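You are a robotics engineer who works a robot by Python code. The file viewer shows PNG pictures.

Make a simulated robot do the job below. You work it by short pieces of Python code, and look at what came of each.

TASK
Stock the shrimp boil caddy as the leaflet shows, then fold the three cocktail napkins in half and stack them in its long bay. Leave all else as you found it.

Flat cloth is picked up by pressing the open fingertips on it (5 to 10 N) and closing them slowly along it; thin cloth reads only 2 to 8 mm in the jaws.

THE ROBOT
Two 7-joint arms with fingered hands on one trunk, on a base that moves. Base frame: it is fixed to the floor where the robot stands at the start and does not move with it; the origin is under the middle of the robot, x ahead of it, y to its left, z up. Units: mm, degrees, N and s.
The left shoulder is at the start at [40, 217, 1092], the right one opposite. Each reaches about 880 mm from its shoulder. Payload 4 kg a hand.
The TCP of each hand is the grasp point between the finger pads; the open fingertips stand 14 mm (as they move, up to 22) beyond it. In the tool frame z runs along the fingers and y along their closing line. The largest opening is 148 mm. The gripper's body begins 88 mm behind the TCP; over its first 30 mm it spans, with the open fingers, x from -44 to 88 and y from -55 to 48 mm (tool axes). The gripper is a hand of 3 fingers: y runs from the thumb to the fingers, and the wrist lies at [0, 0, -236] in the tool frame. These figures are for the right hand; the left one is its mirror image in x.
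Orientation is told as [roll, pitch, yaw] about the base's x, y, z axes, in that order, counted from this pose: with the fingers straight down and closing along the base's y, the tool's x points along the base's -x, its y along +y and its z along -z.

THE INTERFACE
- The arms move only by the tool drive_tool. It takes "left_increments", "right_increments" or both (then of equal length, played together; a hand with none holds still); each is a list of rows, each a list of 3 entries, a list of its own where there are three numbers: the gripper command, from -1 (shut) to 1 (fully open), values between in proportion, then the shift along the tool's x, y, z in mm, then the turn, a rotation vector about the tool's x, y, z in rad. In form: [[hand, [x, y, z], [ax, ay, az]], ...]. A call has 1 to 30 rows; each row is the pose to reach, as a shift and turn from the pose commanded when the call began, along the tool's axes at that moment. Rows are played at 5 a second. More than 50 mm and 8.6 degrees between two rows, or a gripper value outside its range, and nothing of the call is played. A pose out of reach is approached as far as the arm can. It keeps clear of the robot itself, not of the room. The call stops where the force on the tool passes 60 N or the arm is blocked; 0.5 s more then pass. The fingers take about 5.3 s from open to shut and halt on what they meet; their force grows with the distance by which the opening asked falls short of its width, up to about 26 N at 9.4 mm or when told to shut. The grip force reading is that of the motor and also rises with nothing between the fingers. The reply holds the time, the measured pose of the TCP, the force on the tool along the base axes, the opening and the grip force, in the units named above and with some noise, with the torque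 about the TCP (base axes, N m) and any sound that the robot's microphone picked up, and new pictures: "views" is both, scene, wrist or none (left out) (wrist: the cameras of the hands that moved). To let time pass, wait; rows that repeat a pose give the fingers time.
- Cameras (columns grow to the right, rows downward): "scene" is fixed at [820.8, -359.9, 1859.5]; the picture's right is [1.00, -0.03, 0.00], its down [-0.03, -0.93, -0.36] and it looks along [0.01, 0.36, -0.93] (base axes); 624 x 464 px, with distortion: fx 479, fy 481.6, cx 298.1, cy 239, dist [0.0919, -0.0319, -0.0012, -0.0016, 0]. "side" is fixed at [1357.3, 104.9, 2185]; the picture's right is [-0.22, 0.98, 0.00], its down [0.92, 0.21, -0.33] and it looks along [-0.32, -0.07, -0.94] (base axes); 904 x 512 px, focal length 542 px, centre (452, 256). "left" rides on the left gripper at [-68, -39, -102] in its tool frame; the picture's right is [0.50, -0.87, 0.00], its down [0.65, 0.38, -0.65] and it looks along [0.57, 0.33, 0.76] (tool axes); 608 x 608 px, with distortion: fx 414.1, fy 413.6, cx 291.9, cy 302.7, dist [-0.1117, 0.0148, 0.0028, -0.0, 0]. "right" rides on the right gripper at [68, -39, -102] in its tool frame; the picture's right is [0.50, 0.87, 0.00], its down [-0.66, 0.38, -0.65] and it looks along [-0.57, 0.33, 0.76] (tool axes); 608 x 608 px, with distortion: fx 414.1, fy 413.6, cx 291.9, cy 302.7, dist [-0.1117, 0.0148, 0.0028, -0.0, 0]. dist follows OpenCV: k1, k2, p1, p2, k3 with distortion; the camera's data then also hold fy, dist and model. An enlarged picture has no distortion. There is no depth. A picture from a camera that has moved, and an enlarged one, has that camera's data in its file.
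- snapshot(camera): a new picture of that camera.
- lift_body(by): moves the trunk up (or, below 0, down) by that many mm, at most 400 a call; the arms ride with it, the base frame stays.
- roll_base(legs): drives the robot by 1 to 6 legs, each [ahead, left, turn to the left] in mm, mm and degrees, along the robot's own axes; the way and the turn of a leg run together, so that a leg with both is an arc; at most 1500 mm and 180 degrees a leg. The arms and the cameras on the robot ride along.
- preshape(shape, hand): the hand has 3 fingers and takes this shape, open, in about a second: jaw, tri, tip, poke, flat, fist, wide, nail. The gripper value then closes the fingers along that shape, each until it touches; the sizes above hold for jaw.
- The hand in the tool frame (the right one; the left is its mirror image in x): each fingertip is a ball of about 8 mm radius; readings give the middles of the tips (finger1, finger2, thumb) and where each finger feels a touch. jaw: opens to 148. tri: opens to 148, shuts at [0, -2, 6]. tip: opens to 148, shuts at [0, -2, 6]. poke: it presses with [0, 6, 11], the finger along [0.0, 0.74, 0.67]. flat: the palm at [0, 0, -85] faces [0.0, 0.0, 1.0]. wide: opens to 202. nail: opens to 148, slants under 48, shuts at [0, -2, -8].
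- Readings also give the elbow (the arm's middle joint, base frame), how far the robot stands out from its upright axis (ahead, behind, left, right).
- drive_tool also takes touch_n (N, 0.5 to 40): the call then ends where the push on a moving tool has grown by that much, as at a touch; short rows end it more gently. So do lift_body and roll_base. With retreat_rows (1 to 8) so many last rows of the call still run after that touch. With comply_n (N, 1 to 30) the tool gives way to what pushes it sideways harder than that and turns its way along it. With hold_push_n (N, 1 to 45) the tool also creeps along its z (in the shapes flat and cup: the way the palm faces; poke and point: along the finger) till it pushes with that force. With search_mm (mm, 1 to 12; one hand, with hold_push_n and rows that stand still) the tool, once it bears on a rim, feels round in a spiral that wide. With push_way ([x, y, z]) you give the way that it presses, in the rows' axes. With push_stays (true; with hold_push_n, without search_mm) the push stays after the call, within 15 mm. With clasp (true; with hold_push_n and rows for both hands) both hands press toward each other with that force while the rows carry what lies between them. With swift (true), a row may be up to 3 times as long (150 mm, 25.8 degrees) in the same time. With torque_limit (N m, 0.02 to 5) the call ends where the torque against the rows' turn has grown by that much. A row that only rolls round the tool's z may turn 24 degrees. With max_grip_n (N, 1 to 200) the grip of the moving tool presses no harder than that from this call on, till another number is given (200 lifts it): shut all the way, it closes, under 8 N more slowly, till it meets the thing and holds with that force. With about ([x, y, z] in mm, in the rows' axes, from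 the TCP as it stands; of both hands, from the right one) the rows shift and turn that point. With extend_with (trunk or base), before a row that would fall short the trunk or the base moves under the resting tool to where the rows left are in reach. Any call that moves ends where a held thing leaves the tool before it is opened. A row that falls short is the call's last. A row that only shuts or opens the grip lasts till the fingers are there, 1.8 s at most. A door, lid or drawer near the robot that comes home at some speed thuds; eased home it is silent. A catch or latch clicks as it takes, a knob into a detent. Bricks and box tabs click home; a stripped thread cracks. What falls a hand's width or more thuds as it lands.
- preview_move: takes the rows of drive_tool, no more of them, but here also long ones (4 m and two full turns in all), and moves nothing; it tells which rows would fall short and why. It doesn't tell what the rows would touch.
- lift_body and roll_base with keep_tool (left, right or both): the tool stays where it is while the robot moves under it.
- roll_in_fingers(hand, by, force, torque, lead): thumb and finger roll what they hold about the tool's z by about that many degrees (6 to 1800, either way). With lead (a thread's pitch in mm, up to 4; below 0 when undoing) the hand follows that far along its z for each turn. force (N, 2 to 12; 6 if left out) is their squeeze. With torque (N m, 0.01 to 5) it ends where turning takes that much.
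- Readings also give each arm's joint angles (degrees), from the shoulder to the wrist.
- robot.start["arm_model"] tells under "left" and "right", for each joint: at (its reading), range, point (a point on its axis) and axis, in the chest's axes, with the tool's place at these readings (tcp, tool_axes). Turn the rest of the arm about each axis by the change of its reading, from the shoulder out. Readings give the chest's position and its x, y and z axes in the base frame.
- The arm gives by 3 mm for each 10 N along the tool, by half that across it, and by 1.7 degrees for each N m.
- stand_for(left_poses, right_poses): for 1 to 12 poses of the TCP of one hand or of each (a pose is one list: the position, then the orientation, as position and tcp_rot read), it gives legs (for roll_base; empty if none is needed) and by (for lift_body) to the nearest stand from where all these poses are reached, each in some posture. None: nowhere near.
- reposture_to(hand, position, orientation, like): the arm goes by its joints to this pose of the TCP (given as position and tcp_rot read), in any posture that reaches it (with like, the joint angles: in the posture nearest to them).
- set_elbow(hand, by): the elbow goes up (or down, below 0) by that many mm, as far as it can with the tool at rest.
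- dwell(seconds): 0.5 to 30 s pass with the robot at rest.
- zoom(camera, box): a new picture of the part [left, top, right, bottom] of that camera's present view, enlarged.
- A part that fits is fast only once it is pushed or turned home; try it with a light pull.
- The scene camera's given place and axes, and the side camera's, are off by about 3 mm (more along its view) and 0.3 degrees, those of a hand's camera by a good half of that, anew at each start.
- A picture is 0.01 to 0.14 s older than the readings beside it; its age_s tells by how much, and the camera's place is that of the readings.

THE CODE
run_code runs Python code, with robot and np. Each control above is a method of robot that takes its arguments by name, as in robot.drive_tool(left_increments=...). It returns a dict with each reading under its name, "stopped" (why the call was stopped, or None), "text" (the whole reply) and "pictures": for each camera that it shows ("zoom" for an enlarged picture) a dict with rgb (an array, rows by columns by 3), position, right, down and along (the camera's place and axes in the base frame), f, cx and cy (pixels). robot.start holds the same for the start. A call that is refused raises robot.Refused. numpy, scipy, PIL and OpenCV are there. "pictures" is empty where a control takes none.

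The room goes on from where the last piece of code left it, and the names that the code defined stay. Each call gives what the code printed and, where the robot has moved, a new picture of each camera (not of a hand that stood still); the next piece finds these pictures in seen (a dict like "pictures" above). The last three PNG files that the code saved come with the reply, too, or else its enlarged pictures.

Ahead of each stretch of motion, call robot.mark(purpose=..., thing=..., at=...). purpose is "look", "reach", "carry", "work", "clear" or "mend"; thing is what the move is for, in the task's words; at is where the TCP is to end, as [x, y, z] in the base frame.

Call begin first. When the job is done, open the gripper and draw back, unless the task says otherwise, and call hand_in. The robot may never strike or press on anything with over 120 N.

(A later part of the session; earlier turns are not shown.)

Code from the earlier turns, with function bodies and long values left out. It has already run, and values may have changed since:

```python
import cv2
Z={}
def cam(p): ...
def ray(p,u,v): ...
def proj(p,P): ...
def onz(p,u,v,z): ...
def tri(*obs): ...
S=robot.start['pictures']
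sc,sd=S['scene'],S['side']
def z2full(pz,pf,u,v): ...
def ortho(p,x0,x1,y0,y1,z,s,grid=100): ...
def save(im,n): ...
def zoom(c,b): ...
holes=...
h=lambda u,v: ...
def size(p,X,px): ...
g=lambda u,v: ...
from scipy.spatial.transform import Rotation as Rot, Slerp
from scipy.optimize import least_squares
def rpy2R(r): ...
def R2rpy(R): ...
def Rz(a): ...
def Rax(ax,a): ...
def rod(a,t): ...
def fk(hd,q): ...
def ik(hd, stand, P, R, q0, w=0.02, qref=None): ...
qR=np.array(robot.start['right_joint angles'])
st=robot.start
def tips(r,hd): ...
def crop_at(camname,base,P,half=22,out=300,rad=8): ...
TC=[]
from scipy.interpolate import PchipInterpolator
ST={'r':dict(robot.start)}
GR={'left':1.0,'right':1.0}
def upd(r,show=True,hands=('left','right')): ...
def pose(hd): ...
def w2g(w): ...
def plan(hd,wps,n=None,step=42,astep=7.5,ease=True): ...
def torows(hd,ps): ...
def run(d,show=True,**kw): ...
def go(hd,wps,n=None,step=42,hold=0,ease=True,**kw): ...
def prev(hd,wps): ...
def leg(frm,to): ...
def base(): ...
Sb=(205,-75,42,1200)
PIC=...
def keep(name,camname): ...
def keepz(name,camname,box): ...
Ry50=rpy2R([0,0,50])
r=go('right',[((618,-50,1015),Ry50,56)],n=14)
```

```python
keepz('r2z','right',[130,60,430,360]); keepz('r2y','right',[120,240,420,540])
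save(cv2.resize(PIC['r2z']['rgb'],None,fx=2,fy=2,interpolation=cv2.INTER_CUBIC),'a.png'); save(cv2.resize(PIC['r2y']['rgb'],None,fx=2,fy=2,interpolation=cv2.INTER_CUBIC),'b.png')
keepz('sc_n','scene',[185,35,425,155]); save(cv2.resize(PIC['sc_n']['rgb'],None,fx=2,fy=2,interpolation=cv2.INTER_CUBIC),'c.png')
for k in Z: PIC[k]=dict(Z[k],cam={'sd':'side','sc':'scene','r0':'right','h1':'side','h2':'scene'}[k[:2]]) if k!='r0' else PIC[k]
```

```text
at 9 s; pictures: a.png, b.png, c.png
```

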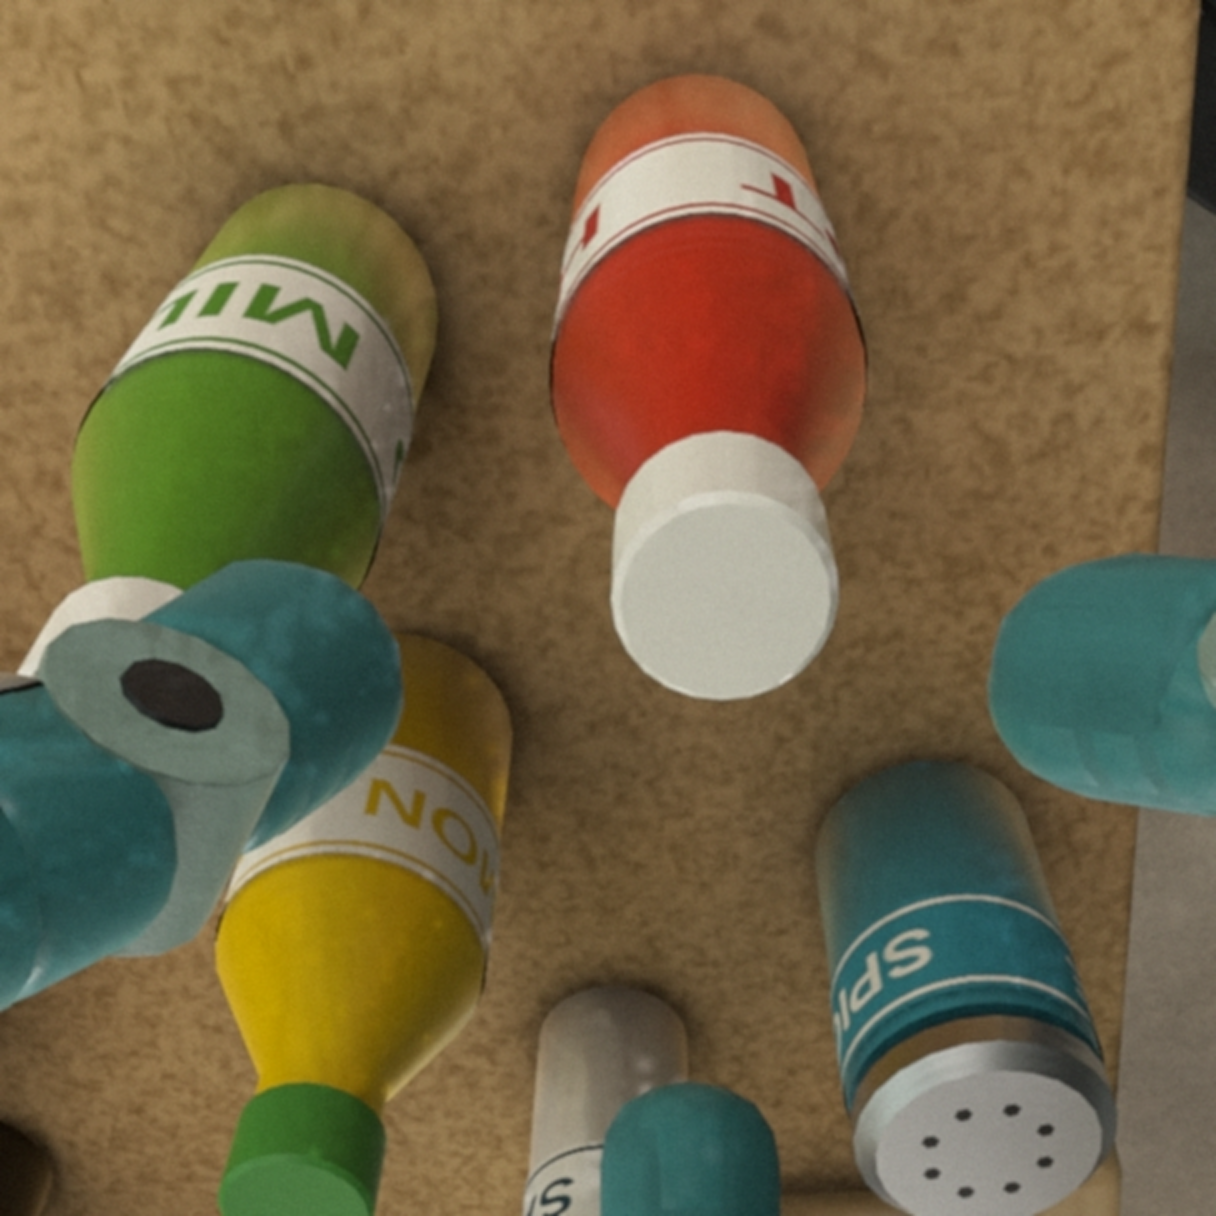

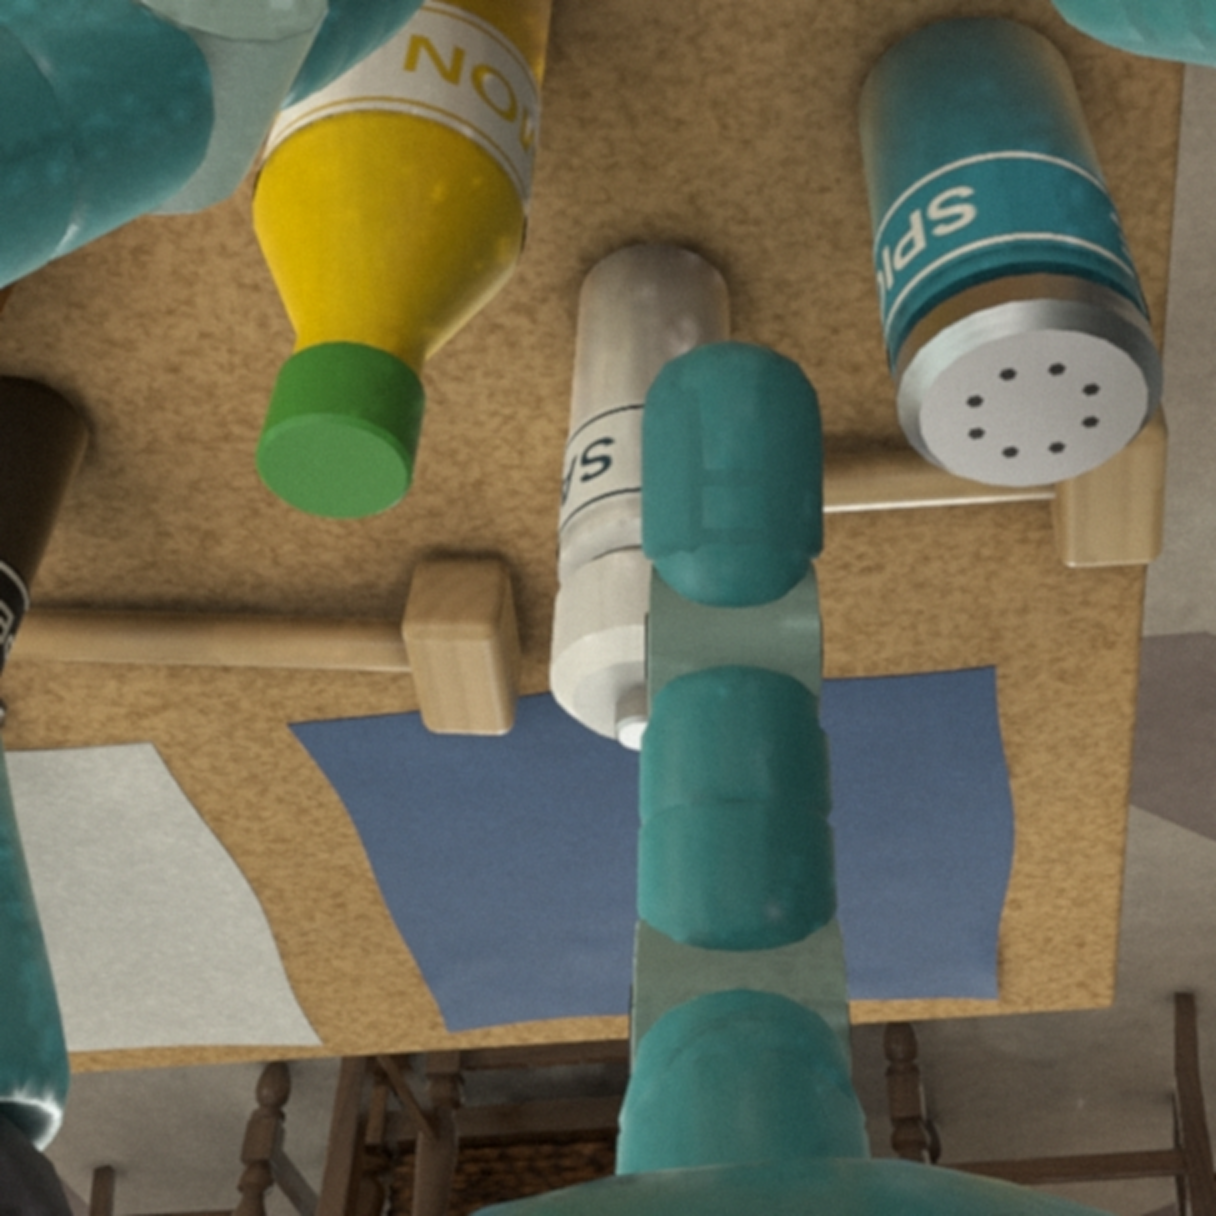

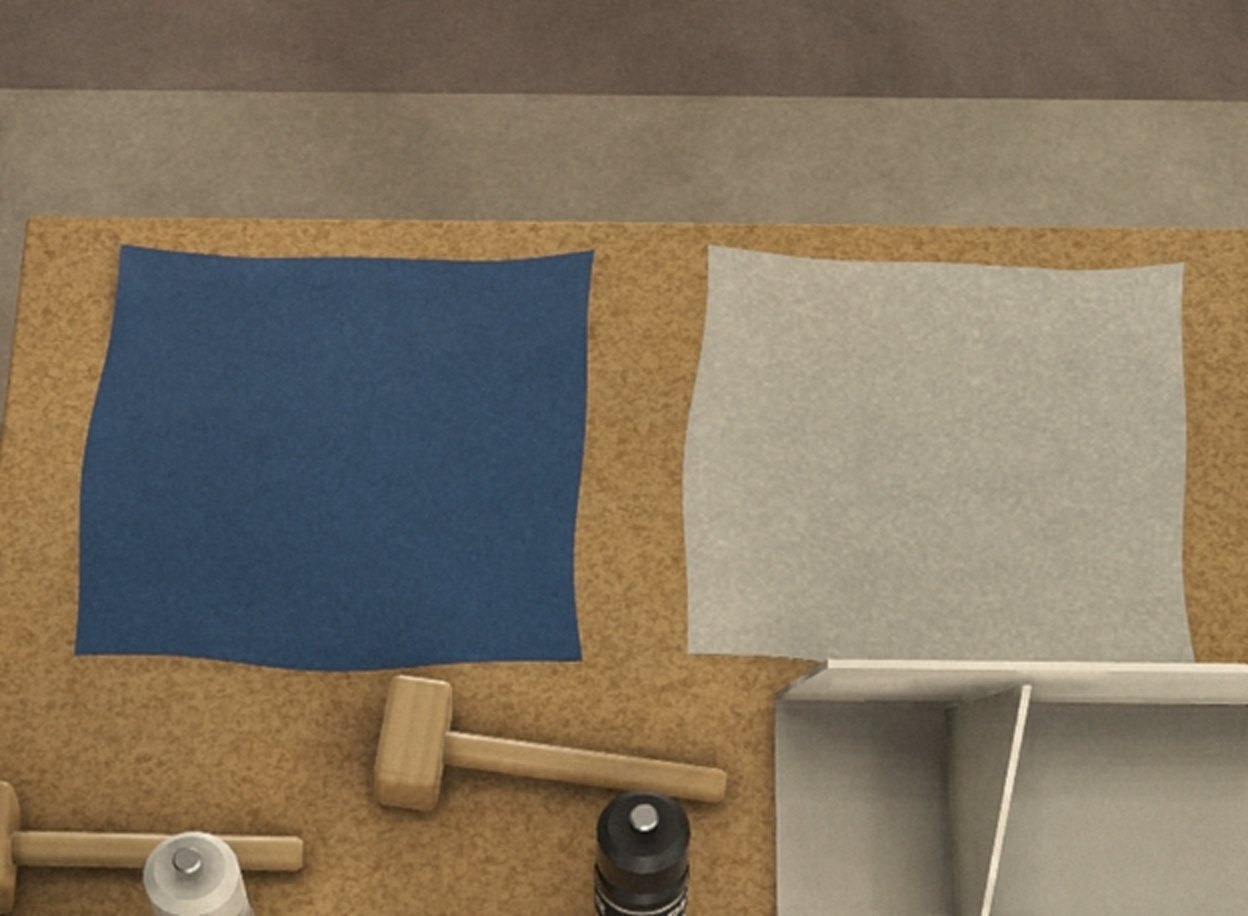

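```python
PIC['r0z']=dict(Z['r0'],cam='right')
OBS=[]  # (point, pic, u, v, sigma_px)
def ob(pt,pic,u,v,s=1.0,k=1):
    OBS.append((pt,pic,(u+.5)/k-.5,(v+.5)/k-.5,s))
for k,(a,b,da,db) in holes.items(): ob('H'+k,'sd_holes',*a); ob('H'+k,'sc_holes',*b)
ob('hot','sd_b',195,61);ob('hot','sc_b',277,623,1,2);ob('hot','r2z',723,597,1,2)
ob('mild','sd_b',168.5,209);ob('mild','sc_b',585,597,1,2)
ob('lemon','sd_b',377.5,286.5);ob('lemon','sc_b',646,251,1,2);ob('lemon','r2y',334,467,1.2,2)
ob('spice','sd_b',545.5,131);ob('spice','sc_b',229,138,1,2);ob('spice','r2y',1033,410.5,.7,2);ob('spice','r2z',988.5,1151,.7,2);ob('spice','r1z',358.5,163.7,.7)
ob('salt','sd_b',629,290);ob('salt','sc_m',385,483,1,2);ob('salt','r1z',220.5,343)
ob('pepper','sd_holes',745.5,129.5);ob('pepper','sc_m',1049,423,1,2);ob('pepper','sc_n',644,817,1,2)
ob('b1','sd_m',466,132);ob('b1','sc_m',222,188,1,2);ob('b1','sc_n',75,655,1,2);ob('b1','l0',154,105);ob('b1','r1z',467,390);ob('b1','r2y',996,666,1,2)
ob('b2','sd_m',411,403);ob('b2','sc_m',959,197,1,2);ob('b2','sc_n',581,661,1,2);ob('b2','r1z',180,451);ob('b2','r2y',287,724,1,2)
ob('b3','sd_m',767,205);ob('b3','sc_n',121,245,1,2);ob('b3','r1z',516,563);ob('b3','r2y',998,998,1,2)
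ob('b4','sd_m',727,486);ob('b4','sc_n',595,250,1,2);ob('b4','r1z',290,598);ob('b4','r2y',448,1032,1,2)
ob('g1','sd_m',402,466);ob('g1','sc_m',1112,186,1,2);ob('g1','sc_n',688,653,1,2);ob('g1','r1z',128,465);ob('g1','r2y',152,743,1,2)
ob('g3','sc_n',709,245,1,2);ob('g3','r2y',322,1045,1,2)
ob('green1','sc_leg',609,669,1,2);ob('green1','r0z',229,84,1,1.5);ob('green2','sc_leg',1207,687,1,2);ob('green2','r0z',61,425,1,1.5)
CAMS=['scene','side','right','left']; CORR={c:np.zeros(6) for c in CAMS}
def fix(p,c=None):
    c=CORR[p['cam']] if c is None else c
    Rm=np.array([p['right'],p['down'],p['along']],float).T
    U,_,Vt=np.linalg.svd(Rm); Rm=U@Vt
    q=dict(p); q['position']=np.array(p['position'])+Rm@c[:3]; Rn=Rm@Rot.from_rotvec(np.radians(c[3:])).as_matrix()
    q['right'],q['down'],q['along']=Rn.T; return q
PT={}
def BA(verbose=True,prior=()):
    names=sorted({o[0] for o in OBS}); X0=[]
    for n in names:
        oo=[(fix(PIC[o[1]]),o[2],o[3]) for o in OBS if o[0]==n]; X0.append(PT[n] if n in PT else tri(*oo)[0])
    poses={}
    for o in OBS:
        p=PIC[o[1]]
        if p['cam'] in('left','right'): poses.setdefault(o[1],tuple(np.round(np.array(p['position'])/4)))
    # group pictures taken from one place
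    grp={};cent=[]
    for k in poses:
        P=np.array(PIC[k]['position'])
        for i,c in enumerate(cent):
            if np.linalg.norm(P-c)<2: grp[k]=i;break
        else: grp[k]=len(cent);cent.append(P)
    ng=len(cent)
    sig={'scene':[3,3,5,.25,.25,.25],'side':[3,3,5,.25,.25,.25],'right':[1.5,1.5,2,.15,.15,.15],'left':[1.5,1.5,2,.15,.15,.15]}
    x0=np.concatenate([np.concatenate([CORR[c] for c in CAMS]),np.zeros(6*ng),np.ravel(X0)])
    bypic={}
    for o in OBS: bypic.setdefault(o[1],[]).append(o)
    def f(x):
        cc={c:x[6*i:6*i+6] for i,c in enumerate(CAMS)}; gg=x[24:24+6*ng].reshape(-1,6); X=dict(zip(names,x[24+6*ng:].reshape(-1,3))); res=[]
        for k,oo in bypic.items():
            q=fix(PIC[k],cc[PIC[k]['cam']]+(gg[grp[k]] if k in grp else 0))
            uv=proj(q,[X[o[0]] for o in oo]); res.append(((uv-[[o[2],o[3]] for o in oo])/np.array([[o[4]] for o in oo])).ravel())
        for c in CAMS: res.append(cc[c]/sig[c])
        res.append((gg/[.5,.5,.5,.08,.08,.08]).ravel())
        for grpn in (['b1','b2','b3','b4','g1','g3'],['H'+k for k in holes],['hot','mild'],['salt','pepper']):
            zz=np.array([X[n][2] for n in grpn]); res.append((zz-zz.mean())/.3)
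        return np.concatenate(res)
    s=least_squares(f,x0,loss='soft_l1',f_scale=2,x_scale='jac')
    for i,c in enumerate(CAMS): CORR[c]=s.x[6*i:6*i+6]
    PT.update(zip(names,s.x[24+6*ng:].reshape(-1,3)))
    if verbose:
        for c in CAMS: print(c,np.array2string(CORR[c],precision=2))
        print({n:PT[n].round(1).tolist() for n in names})
        i=0
        for k,oo in bypic.items():
            for o in oo:
                e=s.fun[i:i+2]; i+=2
                if np.abs(e).max()>2: print('res',o[:2],e)
BA()
```

```text
scene [-0.91 -0.31  3.99 -0.1  -0.01 -0.08]
side [ 0.64  0.4  -0.78 -0.18 -0.05  0.22]
right [-2.02 -0.85 -0.99  0.02 -0.05  0.14]
left [ 0.23  1.83  1.64 -0.1   0.02 -0.02]
{'Hhot': [986.8, -55.5, 842.1], 'Hlemon': [854.8, -49.2, 842.1], 'Hm1': [859.0, 42.9, 842.1], 'Hm2': [1057.1, 33.8, 842.1], 'Hmild': [920.9, -52.4, 842.1], 'Hpepper': [925.1, 39.9, 842.1], 'Hsalt': [991.2, 36.8, 842.1], 'Hspice': [1052.6, -58.3, 842.1], 'b1': [589.3, 343.7, 799.1], 'b2': [838.4, 332.9, 799.2], 'b3': [602.9, 596.0, 799.2], 'b4': [852.5, 585.1, 799.1], 'g1': [890.8, 335.0, 799.2], 'g3': [913.4, 587.1, 799.2], 'green1': [510.6, -166.5, 109.6], 'green2': [1009.6, -194.6, 107.2], 'hot': [613.9, -49.3, 957.2], 'lemon': [698.3, 48.6, 947.8], 'mild': [686.7, -44.8, 957.2], 'pepper': [859.8, 167.3, 934.1], 'salt': [669.4, 153.2, 934.1], 'spice': [582.7, 104.1, 903.6]}
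at 9 s; pictures: none, as the robot has not moved
```

```python
robot.mark(purpose='reach',thing='hot sauce bottle',at=[614,-49,954])
r=go('right',[((614,-49.3,985),Ry50,40),((614,-49.3,954),Ry50,40)],step=20)
keep('r3','right'); keepz('r3z','right',[150,60,450,360])
def circ(C,r,n=48,Rm=np.eye(3)): return np.array([np.array(C)+Rm@[r*np.cos(a),r*np.sin(a),0] for a in np.linspace(0,2*np.pi,n)])
def draw(name,curves,k=2,out='a.png',pts=()):
    p=fix(PIC[name]); im=cv2.resize(p['rgb'],None,fx=k,fy=k,interpolation=cv2.INTER_CUBIC)
    for c in curves:
        for u,v in (proj(p,c)+.5)*k-.5: cv2.circle(im,(int(round(u)),int(round(v))),1,(0,255,255),-1)
    for P in pts:
        u,v=(proj(p,P)[0]+.5)*k-.5; cv2.drawMarker(im,(int(round(u)),int(round(v))),(255,0,255),cv2.MARKER_CROSS,14,1)
    if out: save(im,out)
    return im
H=PT['hot']
draw('r3z',[circ(H,12),circ(H-[0,0,17],12),circ([H[0],H[1],798],22)],pts=[H]+list(tips(ST['r'],'right')))
```

```text
t 10.6 stopped: None base [199.4, -73.6, 41.4] chest z 1199.9
  right [613.5, -48.9, 954.5] [0.1, 0.1, 49.9] F [0.5, -0.7, 0.4] w 40.9 0.1 q [84, 60, -85, 140, -129, 112, 124]
at 11 s; pictures: scene, right, side, a.png
```

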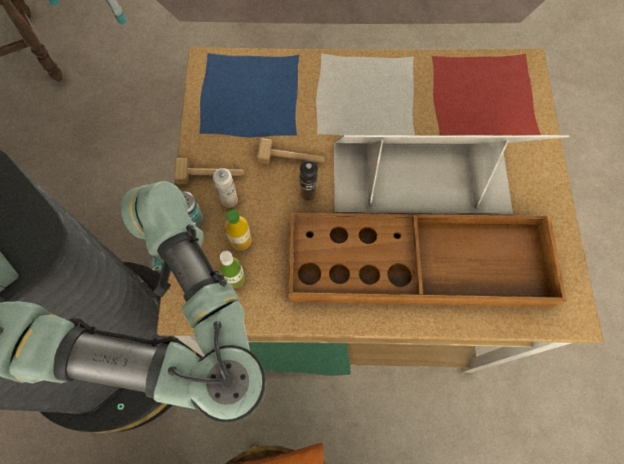

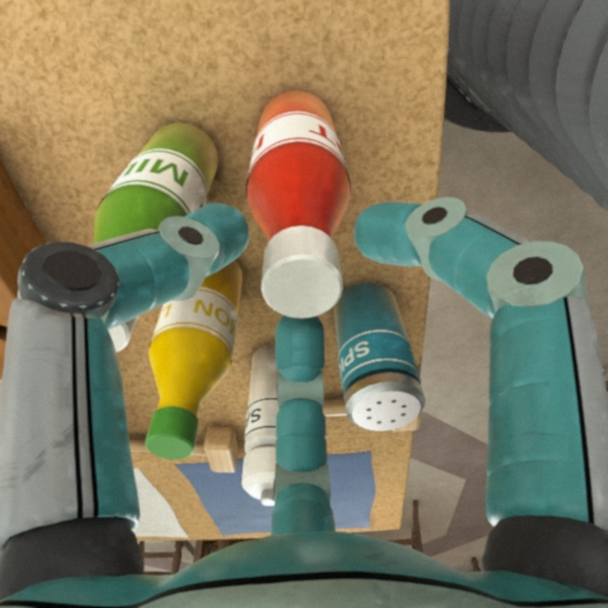

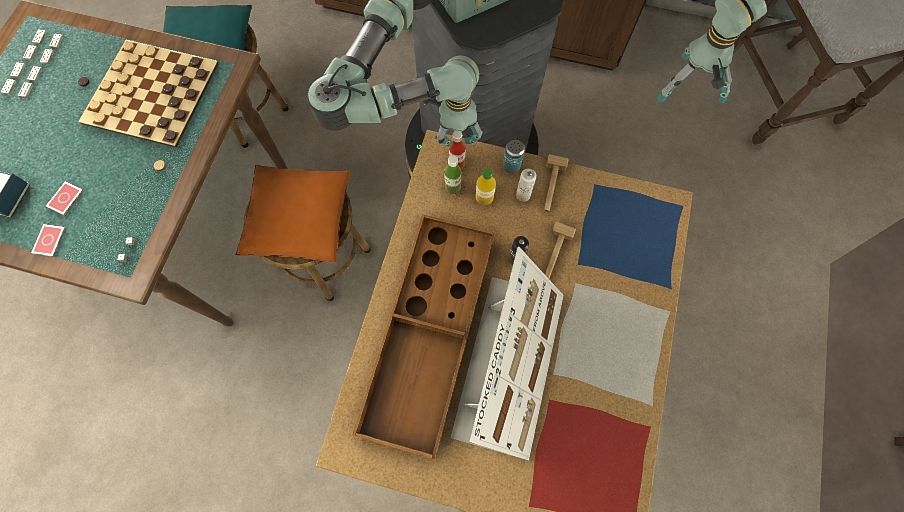

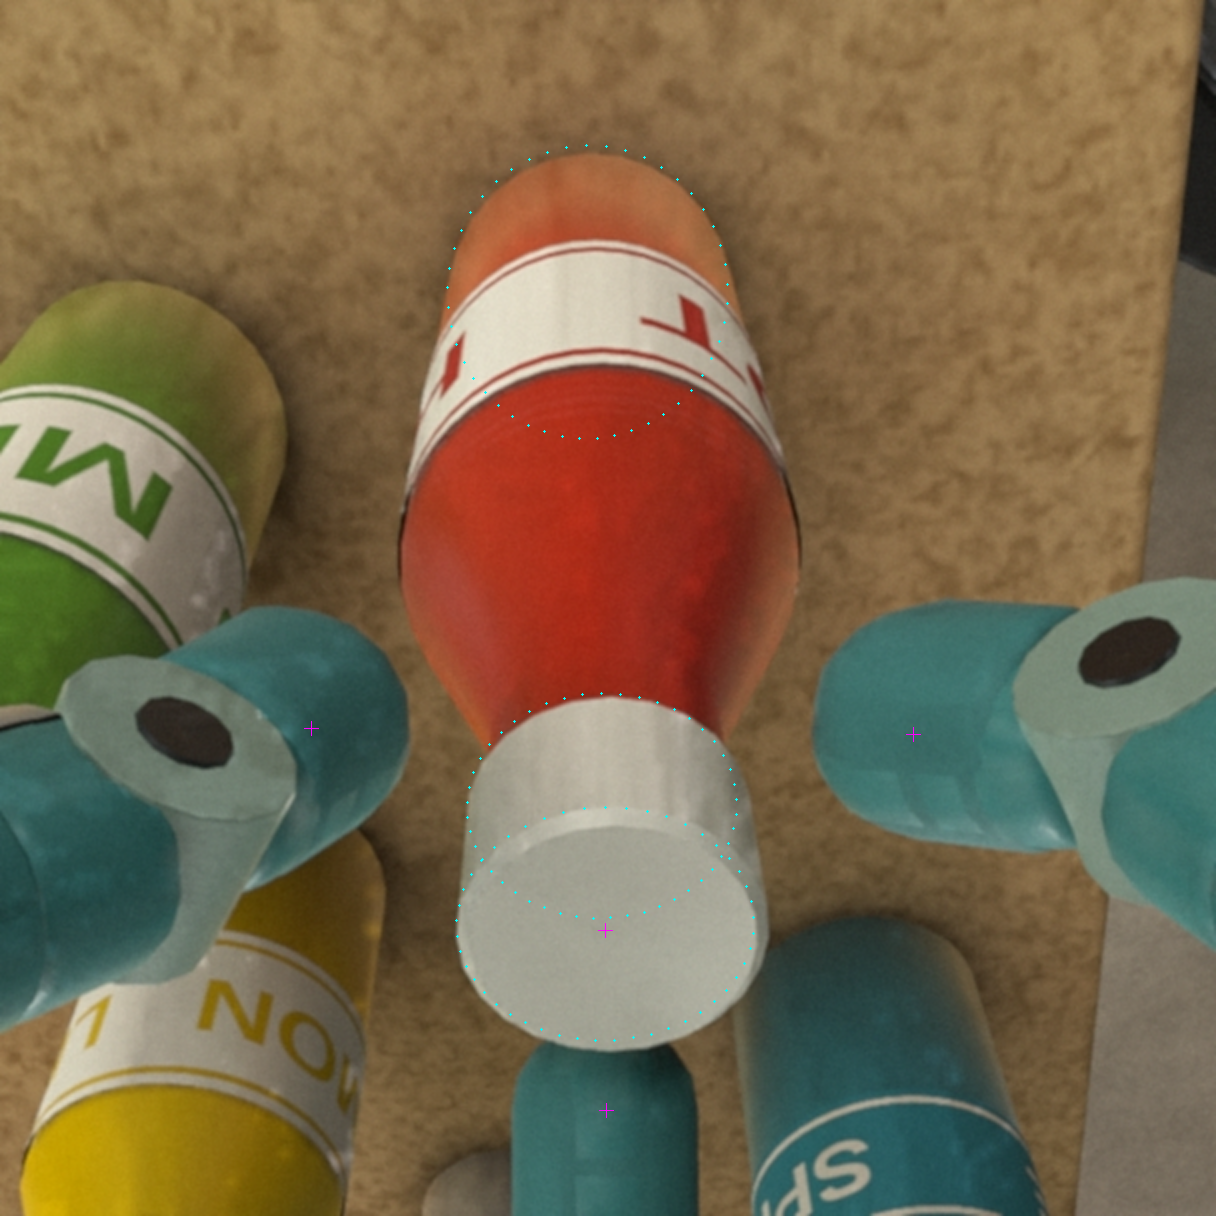

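```python
ob('hot','r3z',607,938,1.5,2)
def grip(hd,w,rows=1,**kw):
    P,Rm=pose(hd); g_=w2g(w)
    r=robot.drive_tool(**{hd+'_increments':[[g_,[0,0,0],[0,0,0]]]*rows},**kw); GR[hd]=g_
    upd(r,True,(hd,)); print('  tips',r[hd+'_fingertips']); return r
r=grip('right',0,2)
print([l for l in r['text'].split('\n') if l.startswith('right')])
if 18<r['right_grip_width']<28:
    robot.mark(purpose='carry',thing='hot sauce bottle',at=[987,-55,962])
    r=go('right',[((615,-55,985),),((640,-100,1020),),((700,-118,1030),),((850,-90,1030),),((986.8,-55.5,1015),)],step=38)
    keep('r4','right'); keepz('r4z','right',[150,0,450,300])
    P,Rm=pose('right')
    draw('r4z',[circ(P-[0,0,156],22),circ(PT['Hhot'],23.2)])
    keepz('sd4','side',[370,235,490,303]); draw('sd4',[circ(P-[0,0,156],22),circ(PT['Hhot'],23.2)],1,'b.png')
```

```text
t 12.3 stopped: None base [199.4, -73.6, 41.4] chest z 1199.8
  right [613.7, -49.5, 954.0] [0.1, 0.1, 49.9] F [1.1, 0.1, 0.6] w 20.2 18.8 q [84, 61, -85, 140, -129, 112, 124]
   right_touch [[11.5, 7.1, 5.3], [-10.9, 6.4, 4.9], [0.5, -11.4, 4.8]]
  tips [[16.4, 10.5, 4.8], [-15.7, 9.3, 5.1], [-0.3, -14.9, 4.6]]
['right_position: [613.7, -49.5, 954.0]', 'right_tcp_rot: [0.1, 0.1, 49.9]', 'right_force: [1.1, 0.1, 0.6]', 'right_mean force: [0.68, -0.37, 0.58]', 'right_wrist_torque: [-0.04, 0.19, -0.01]', 'right_grip_width: 20.2', 'right_gripper_force: 18.8', 'right_shape: jaw', 'right_fingertips: [[16.4, 10.5, 4.8], [-15.7, 9.3, 5.1], [-0.3, -14.9, 4.6]]', 'right_touch: [[11.5, 7.1, 5.3], [-10.9, 6.4, 4.9], [0.5, -11.4, 4.8]]', 'right_joint angles: [84.2, 60.6, -85.0, 140.5, -128.8, 112.4, 124.3]', 'right_elbow: [727.0, -306.0, 1183.0]', "right joints allow a turn about the tool's z of: [80.0, -310.0]"]
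t 16.0 stopped: None base [199.4, -73.6, 41.4] chest z 1199.1
  right [988.4, -54.4, 1016.8] [0.0, 0.0, 50.0] F [0.6, -0.4, -1.8] w 20.7 26.0 q [97, 42, -96, 36, -125, 115, 36]
   right_touch [[12.2, 7.5, 4.4], [-10.3, 5.5, 5.0], [0.1, -11.1, 4.3]]
at 16 s; pictures: scene, right, side, a.png, b.png
```

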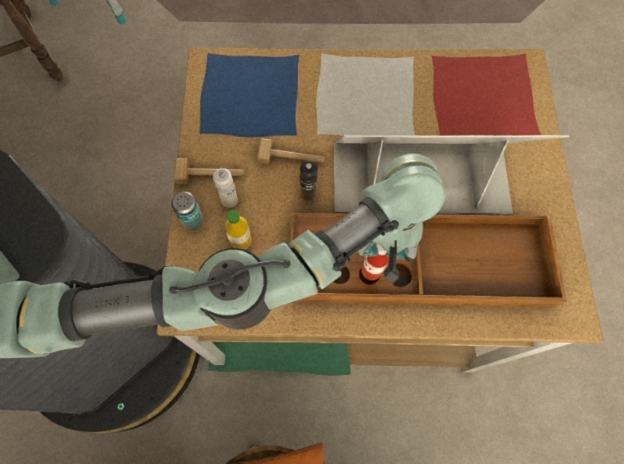

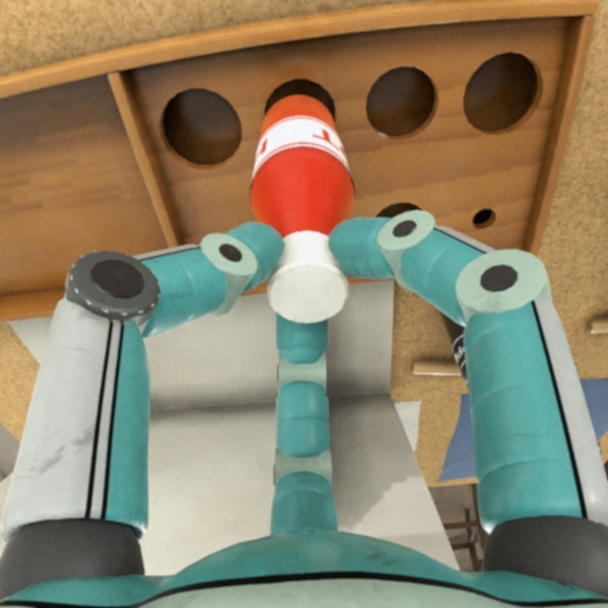

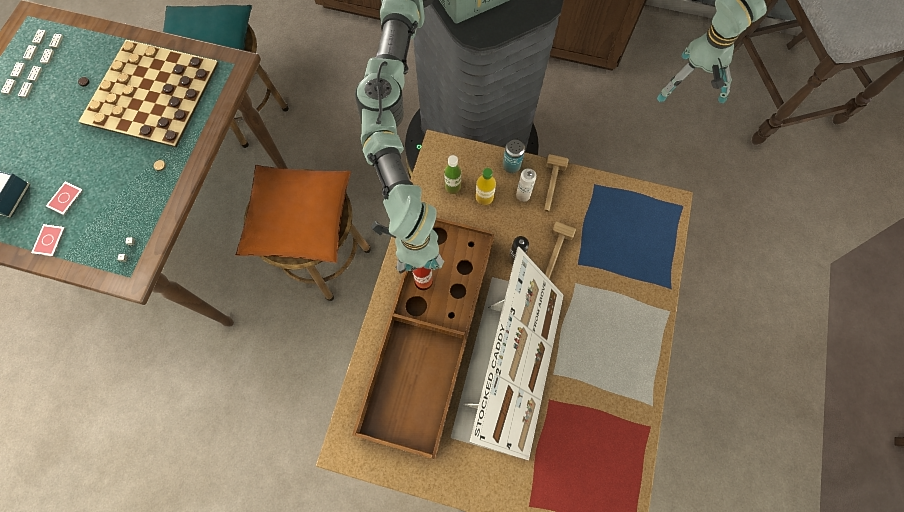

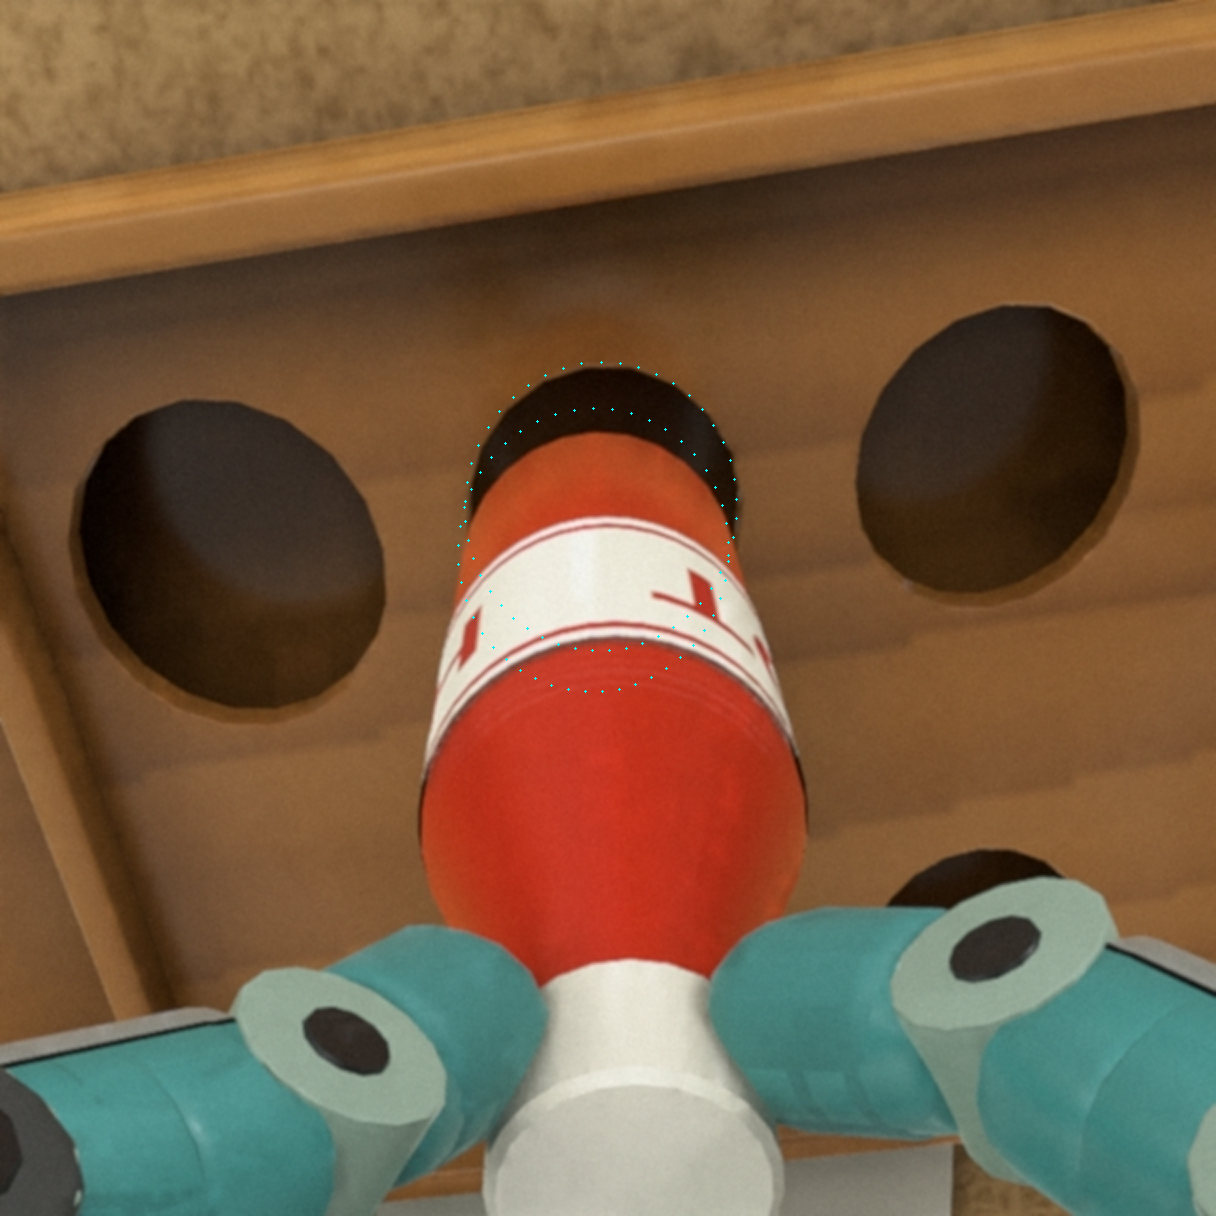

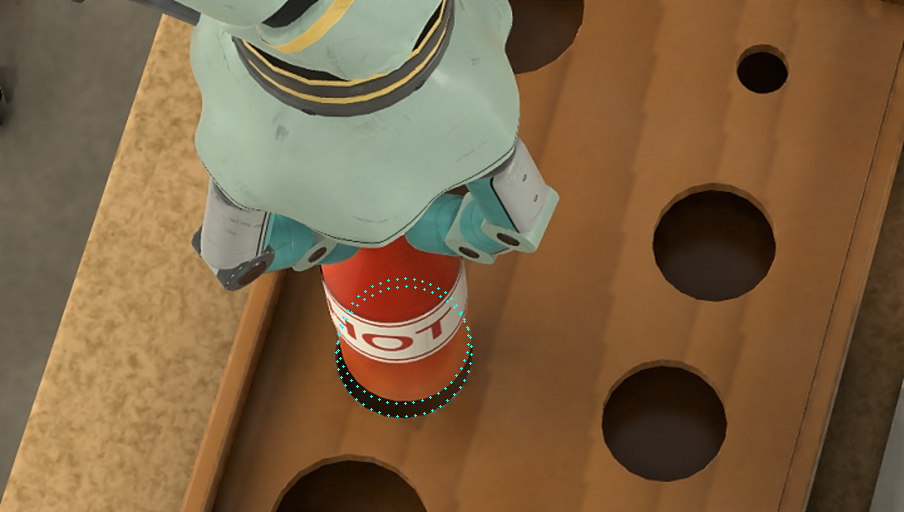

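```python
from scipy.ndimage import map_coordinates, gaussian_filter
def edges(name,C,r,span=(-75,75),side='near',rng=3.5,n=25,sig=1.2,pol=0):
    """edge pixels near the circle; side: arc facing the camera ('near') or away"""
    p=fix(PIC[name]); im=np.stack([gaussian_filter(p['rgb'][...,i].astype(float),sig) for i in range(3)],-1)
    d=np.array(p['position'])-C; a0=np.arctan2(d[1],d[0])+(0 if side=='near' else np.pi); out=[]
    for a in a0+np.radians(np.linspace(span[0],span[1],n)):
        t=np.linspace(-rng,rng,57); uv=proj(p,np.array(C)+np.outer(r+t,[np.cos(a),np.sin(a),0]))
        if uv.min()<1 or uv[:,0].max()>im.shape[1]-2 or uv[:,1].max()>im.shape[0]-2: continue
        pr=np.stack([map_coordinates(im[...,i],[uv[:,1],uv[:,0]],order=1) for i in range(3)],1)
        gr=np.gradient(pr,axis=0); g_=np.linalg.norm(gr,axis=1) if pol==0 else pol*gr.sum(1)
        i=int(np.argmax(g_))
        if 0<i<56: out.append(uv[i])
    return np.array(out)
def fitc(obs,C,r,free='xy'):
    """obs: list of (name,uvs). fits circle in a horizontal plane"""
    rays=[ray(fix(PIC[n]),*uv) for n,U in obs for uv in U]
    O=np.array([a for a,b in rays]);D=np.array([b for a,b in rays])
    def un(x):
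        v=dict(x=C[0],y=C[1],z=C[2],r=r); v.update(zip(free,x)); return v
    def f(x):
        v=un(x); P=O+D*((v['z']-O[:,2])/D[:,2])[:,None]; return np.hypot(P[:,0]-v['x'],P[:,1]-v['y'])-v['r']
    s=least_squares(f,[dict(x=C[0],y=C[1],z=C[2],r=r)[k] for k in free],loss='soft_l1',f_scale=.3); v=un(s.x)
    return np.array([v['x'],v['y'],v['z']]),round(v['r'],2),round(float(np.median(np.abs(s.fun))),2)
HR={'lemon':26,'mild':23.2,'hot':23.2,'spice':27,'m1':9,'m2':9,'pepper':21.2,'salt':21.2}
keepz('r4w','right',[290,0,590,300])
for k,nm in (('spice','r4z'),('hot','r4z'),('mild','r4z'),('mild','r4w'),('lemon','r4w'),('m1','r4w')):
    sp=(-70,70) if k=='hot' else (-85,85)
    print(k,PT['H'+k],fitc([(nm,edges(nm,PT['H'+k],HR[k],sp,pol=1,rng=2.5))],PT['H'+k],HR[k],'xy'),fitc([(nm,edges(nm,PT['H'+k],HR[k],sp,pol=1,rng=2.5))],PT['H'+k],HR[k],'xyr'))
for k in HR:
    for nm in ('sd_holes','sc_holes'):
        print(k,nm,fitc([(nm,edges(nm,PT['H'+k],HR[k],(-90,90),pol=1,rng=2.5))],PT['H'+k],HR[k],'xyr'))
# bottle foot on the table (before grip) and now
Hc=np.array([613.5,-49.1,800.])
print('foot table',fitc([('r3z',edges('r3z',Hc,21.5,(-70,70))),('r2z',edges('r2z',Hc,21.5,(-70,70)))],Hc,21.5,'xyr'))
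P,Rm=pose('right'); F=P+[0,2,-154]
e1=edges('r4z',F,21.5,(-60,60),pol=-1); e2=edges('sd4',F,21.5,(-70,20),pol=-1)
print(P,'foot now',fitc([('r4z',e1)],F,21.5,'xy'),fitc([('sd4',e2)],F,21.5,'xy'),fitc([('r4z',e1),('sd4',e2)],F,21.5,'xyr'))
```

```text
spice [1052.6  -58.3  842.1] (array([1052.1,  -57.7,  842.1]), 27, 0.12) (array([1052.1,  -57.7,  842.1]), np.float64(27.0), 0.12)
hot [986.8 -55.5 842.1] (array([986.2, -54.7, 842.1]), 23.2, 0.06) (array([986.3, -54.4, 842.1]), np.float64(23.45), 0.08)
mild [920.9 -52.4 842.1] (array([920.3, -51.7, 842.1]), 23.2, 0.06) (array([920.3, -51.8, 842.1]), np.float64(23.14), 0.05)
mild [920.9 -52.4 842.1] (array([920.3, -51.7, 842.1]), 23.2, 0.08) (array([920.4, -51.8, 842.1]), np.float64(23.08), 0.08)
lemon [854.8 -49.2 842.1] (array([854.3, -48.8, 842.1]), 26, 0.08) (array([854.3, -48.8, 842.1]), np.float64(26.05), 0.08)
m1 [859.   42.9 842.1] (array([858.2,  43.6, 842.1]), 9, 0.1) (array([858.1,  43.6, 842.1]), np.float64(9.04), 0.09)
lemon sd_holes (array([854.6, -49.5, 842.1]), np.float64(26.28), 0.08)
lemon sc_holes (array([854.7, -48.9, 842.1]), np.float64(26.25), 0.08)
mild sd_holes (array([920.9, -52.7, 842.1]), np.float64(23.19), 0.1)
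mild sc_holes (array([920.6, -51.9, 842.1]), np.float64(23.24), 0.1)
hot sd_holes (array([986.9, -55.7, 842.1]), np.float64(23.27), 0.1)
hot sc_holes (array([986.7, -55. , 842.1]), np.float64(23.28), 0.08)
spice sd_holes (array([1053. ,  -58.8,  842.1]), np.float64(27.28), 0.07)
spice sc_holes (array([1052.6,  -58.1,  842.1]), np.float64(27.16), 0.1)
m1 sd_holes (array([859.1,  42.7, 842.1]), np.float64(8.85), 0.09)
m1 sc_holes (array([858.9,  43.2, 842.1]), np.float64(9.01), 0.07)
m2 sd_holes (array([1057.4,   33.4,  842.1]), np.float64(8.87), 0.13)
m2 sc_holes (array([1057.1,   34.1,  842.1]), np.float64(8.94), 0.09)
pepper sd_holes (array([925. ,  39.6, 842.1]), np.float64(21.34), 0.07)
pepper sc_holes (array([924.9,  40.1, 842.1]), np.float64(21.23), 0.11)
salt sd_holes (array([991.2,  36.5, 842.1]), np.float64(21.31), 0.11)
salt sc_holes (array([991. ,  37. , 842.1]), np.float64(21.2), 0.05)
foot table (array([613.7, -48.6, 800. ]), np.float64(22.01), 0.05)
[ 988.4  -54.4 1016.8] foot now (array([988. , -52. , 862.8]), 21.5, 0.1) (array([988.4, -53.5, 862.8]), 21.5, 0.06) (array([988.4, -52.4, 862.8]), np.float64(21.34), 0.29)
at 16 s; pictures: 052_zoom.png
```

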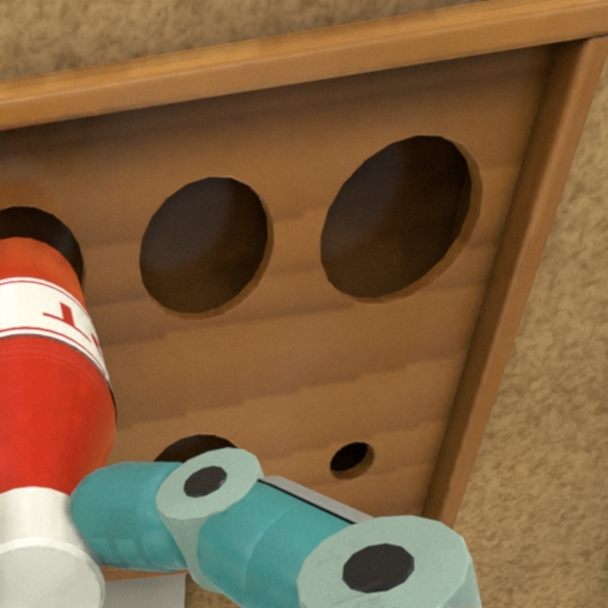

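```python
P,Rm=pose('right'); T=P+[-1.7,-2.7,0]
r=go('right',[((T[0],T[1],1006),Ry50),((T[0],T[1],954),)],step=10,ease=False,touch_n=5)
print(r['right_wrist_torque'])
```

```text
t 19.1 stopped: stopped in row 7 (right hand): the force on the tool changed by as much as was asked; the commanded pose now lies on the row's line, as far along as the tool got base [199.4, -73.6, 41.4] chest z 1199.0
  right [986.8, -56.5, 963.3] [0.0, 0.0, 50.0] F [0.6, -0.5, 0.2] w 20.7 26.2 q [91, 44, -93, 39, -123, 108, 42]
   right_touch [[11.7, 6.8, 5.7], [-10.2, 5.3, 4.9], [0.7, -11.1, 4.7]]
[0.07, 0.11, 0.01]
at 19 s; pictures: scene, right, side
```

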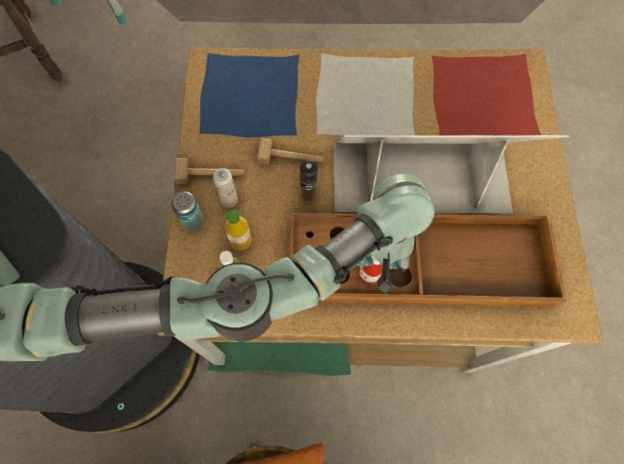

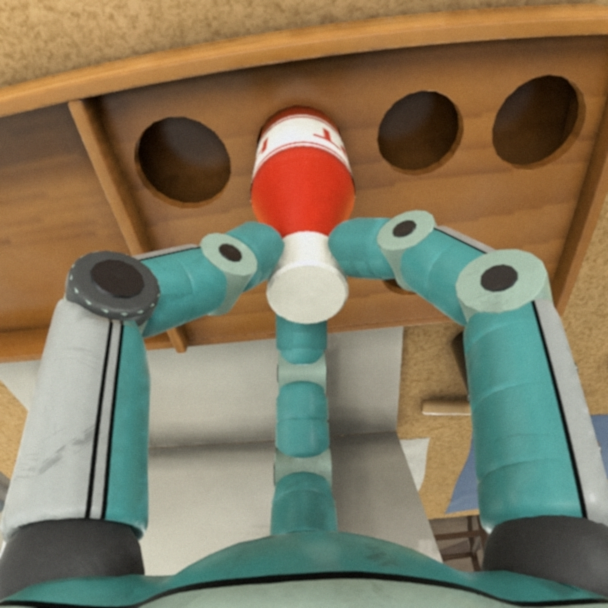

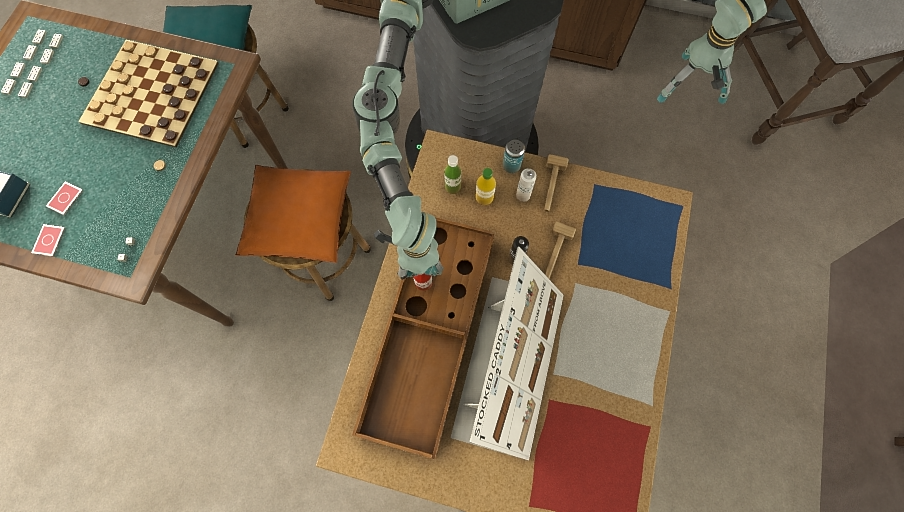

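```python
robot.mark(purpose='clear',thing='hot sauce bottle',at=[987,-56,1005])
grip('right',42)
P,Rm=pose('right')
robot.mark(purpose='reach',thing='mild sauce bottle',at=[686.5,-44.5,954])
r=go('right',[((P[0],P[1],992),),((P[0]-40,P[1],1012),),((730,-46,1012),),((686.5,-44.5,990),),((686.5,-44.5,954),)],step=36,hold=1)
keep('r5','right'); keepz('r5z','right',[150,60,450,360])
Hc=np.array([686.5,-44.5,800.])
print('foot table',fitc([('r5z',edges('r5z',Hc,22,(-70,70)))],Hc,22,'xy'))
H=PT['mild']
draw('r5z',[circ(H,12.4),circ(Hc,22)],k=1,pts=[H]+list(tips(ST['r'],'right')));
```

```text
t 21.1 stopped: None base [199.4, -73.6, 41.4] chest z 1199.1
  right [984.8, -57.3, 963.7] [0.0, 0.0, 50.0] F [0.7, -0.7, 0.1] w 42.3 0.1 q [91, 44, -92, 40, -123, 108, 42]
  tips [[25.3, 14.6, 5.7], [-25.7, 14.2, 6.1], [0.0, -28.5, 6.3]]
t 24.7 stopped: None base [199.4, -73.6, 41.4] chest z 1199.1
  right [687.2, -44.4, 953.1] [0.0, -0.1, 50.0] F [0.3, -0.5, -0.6] w 42.3 0.1 q [84, 64, -84, 127, -129, 112, 108]
foot table (array([687. , -44.1, 800. ]), 22, 0.07)
at 25 s; pictures: scene, right, side, a.png
```

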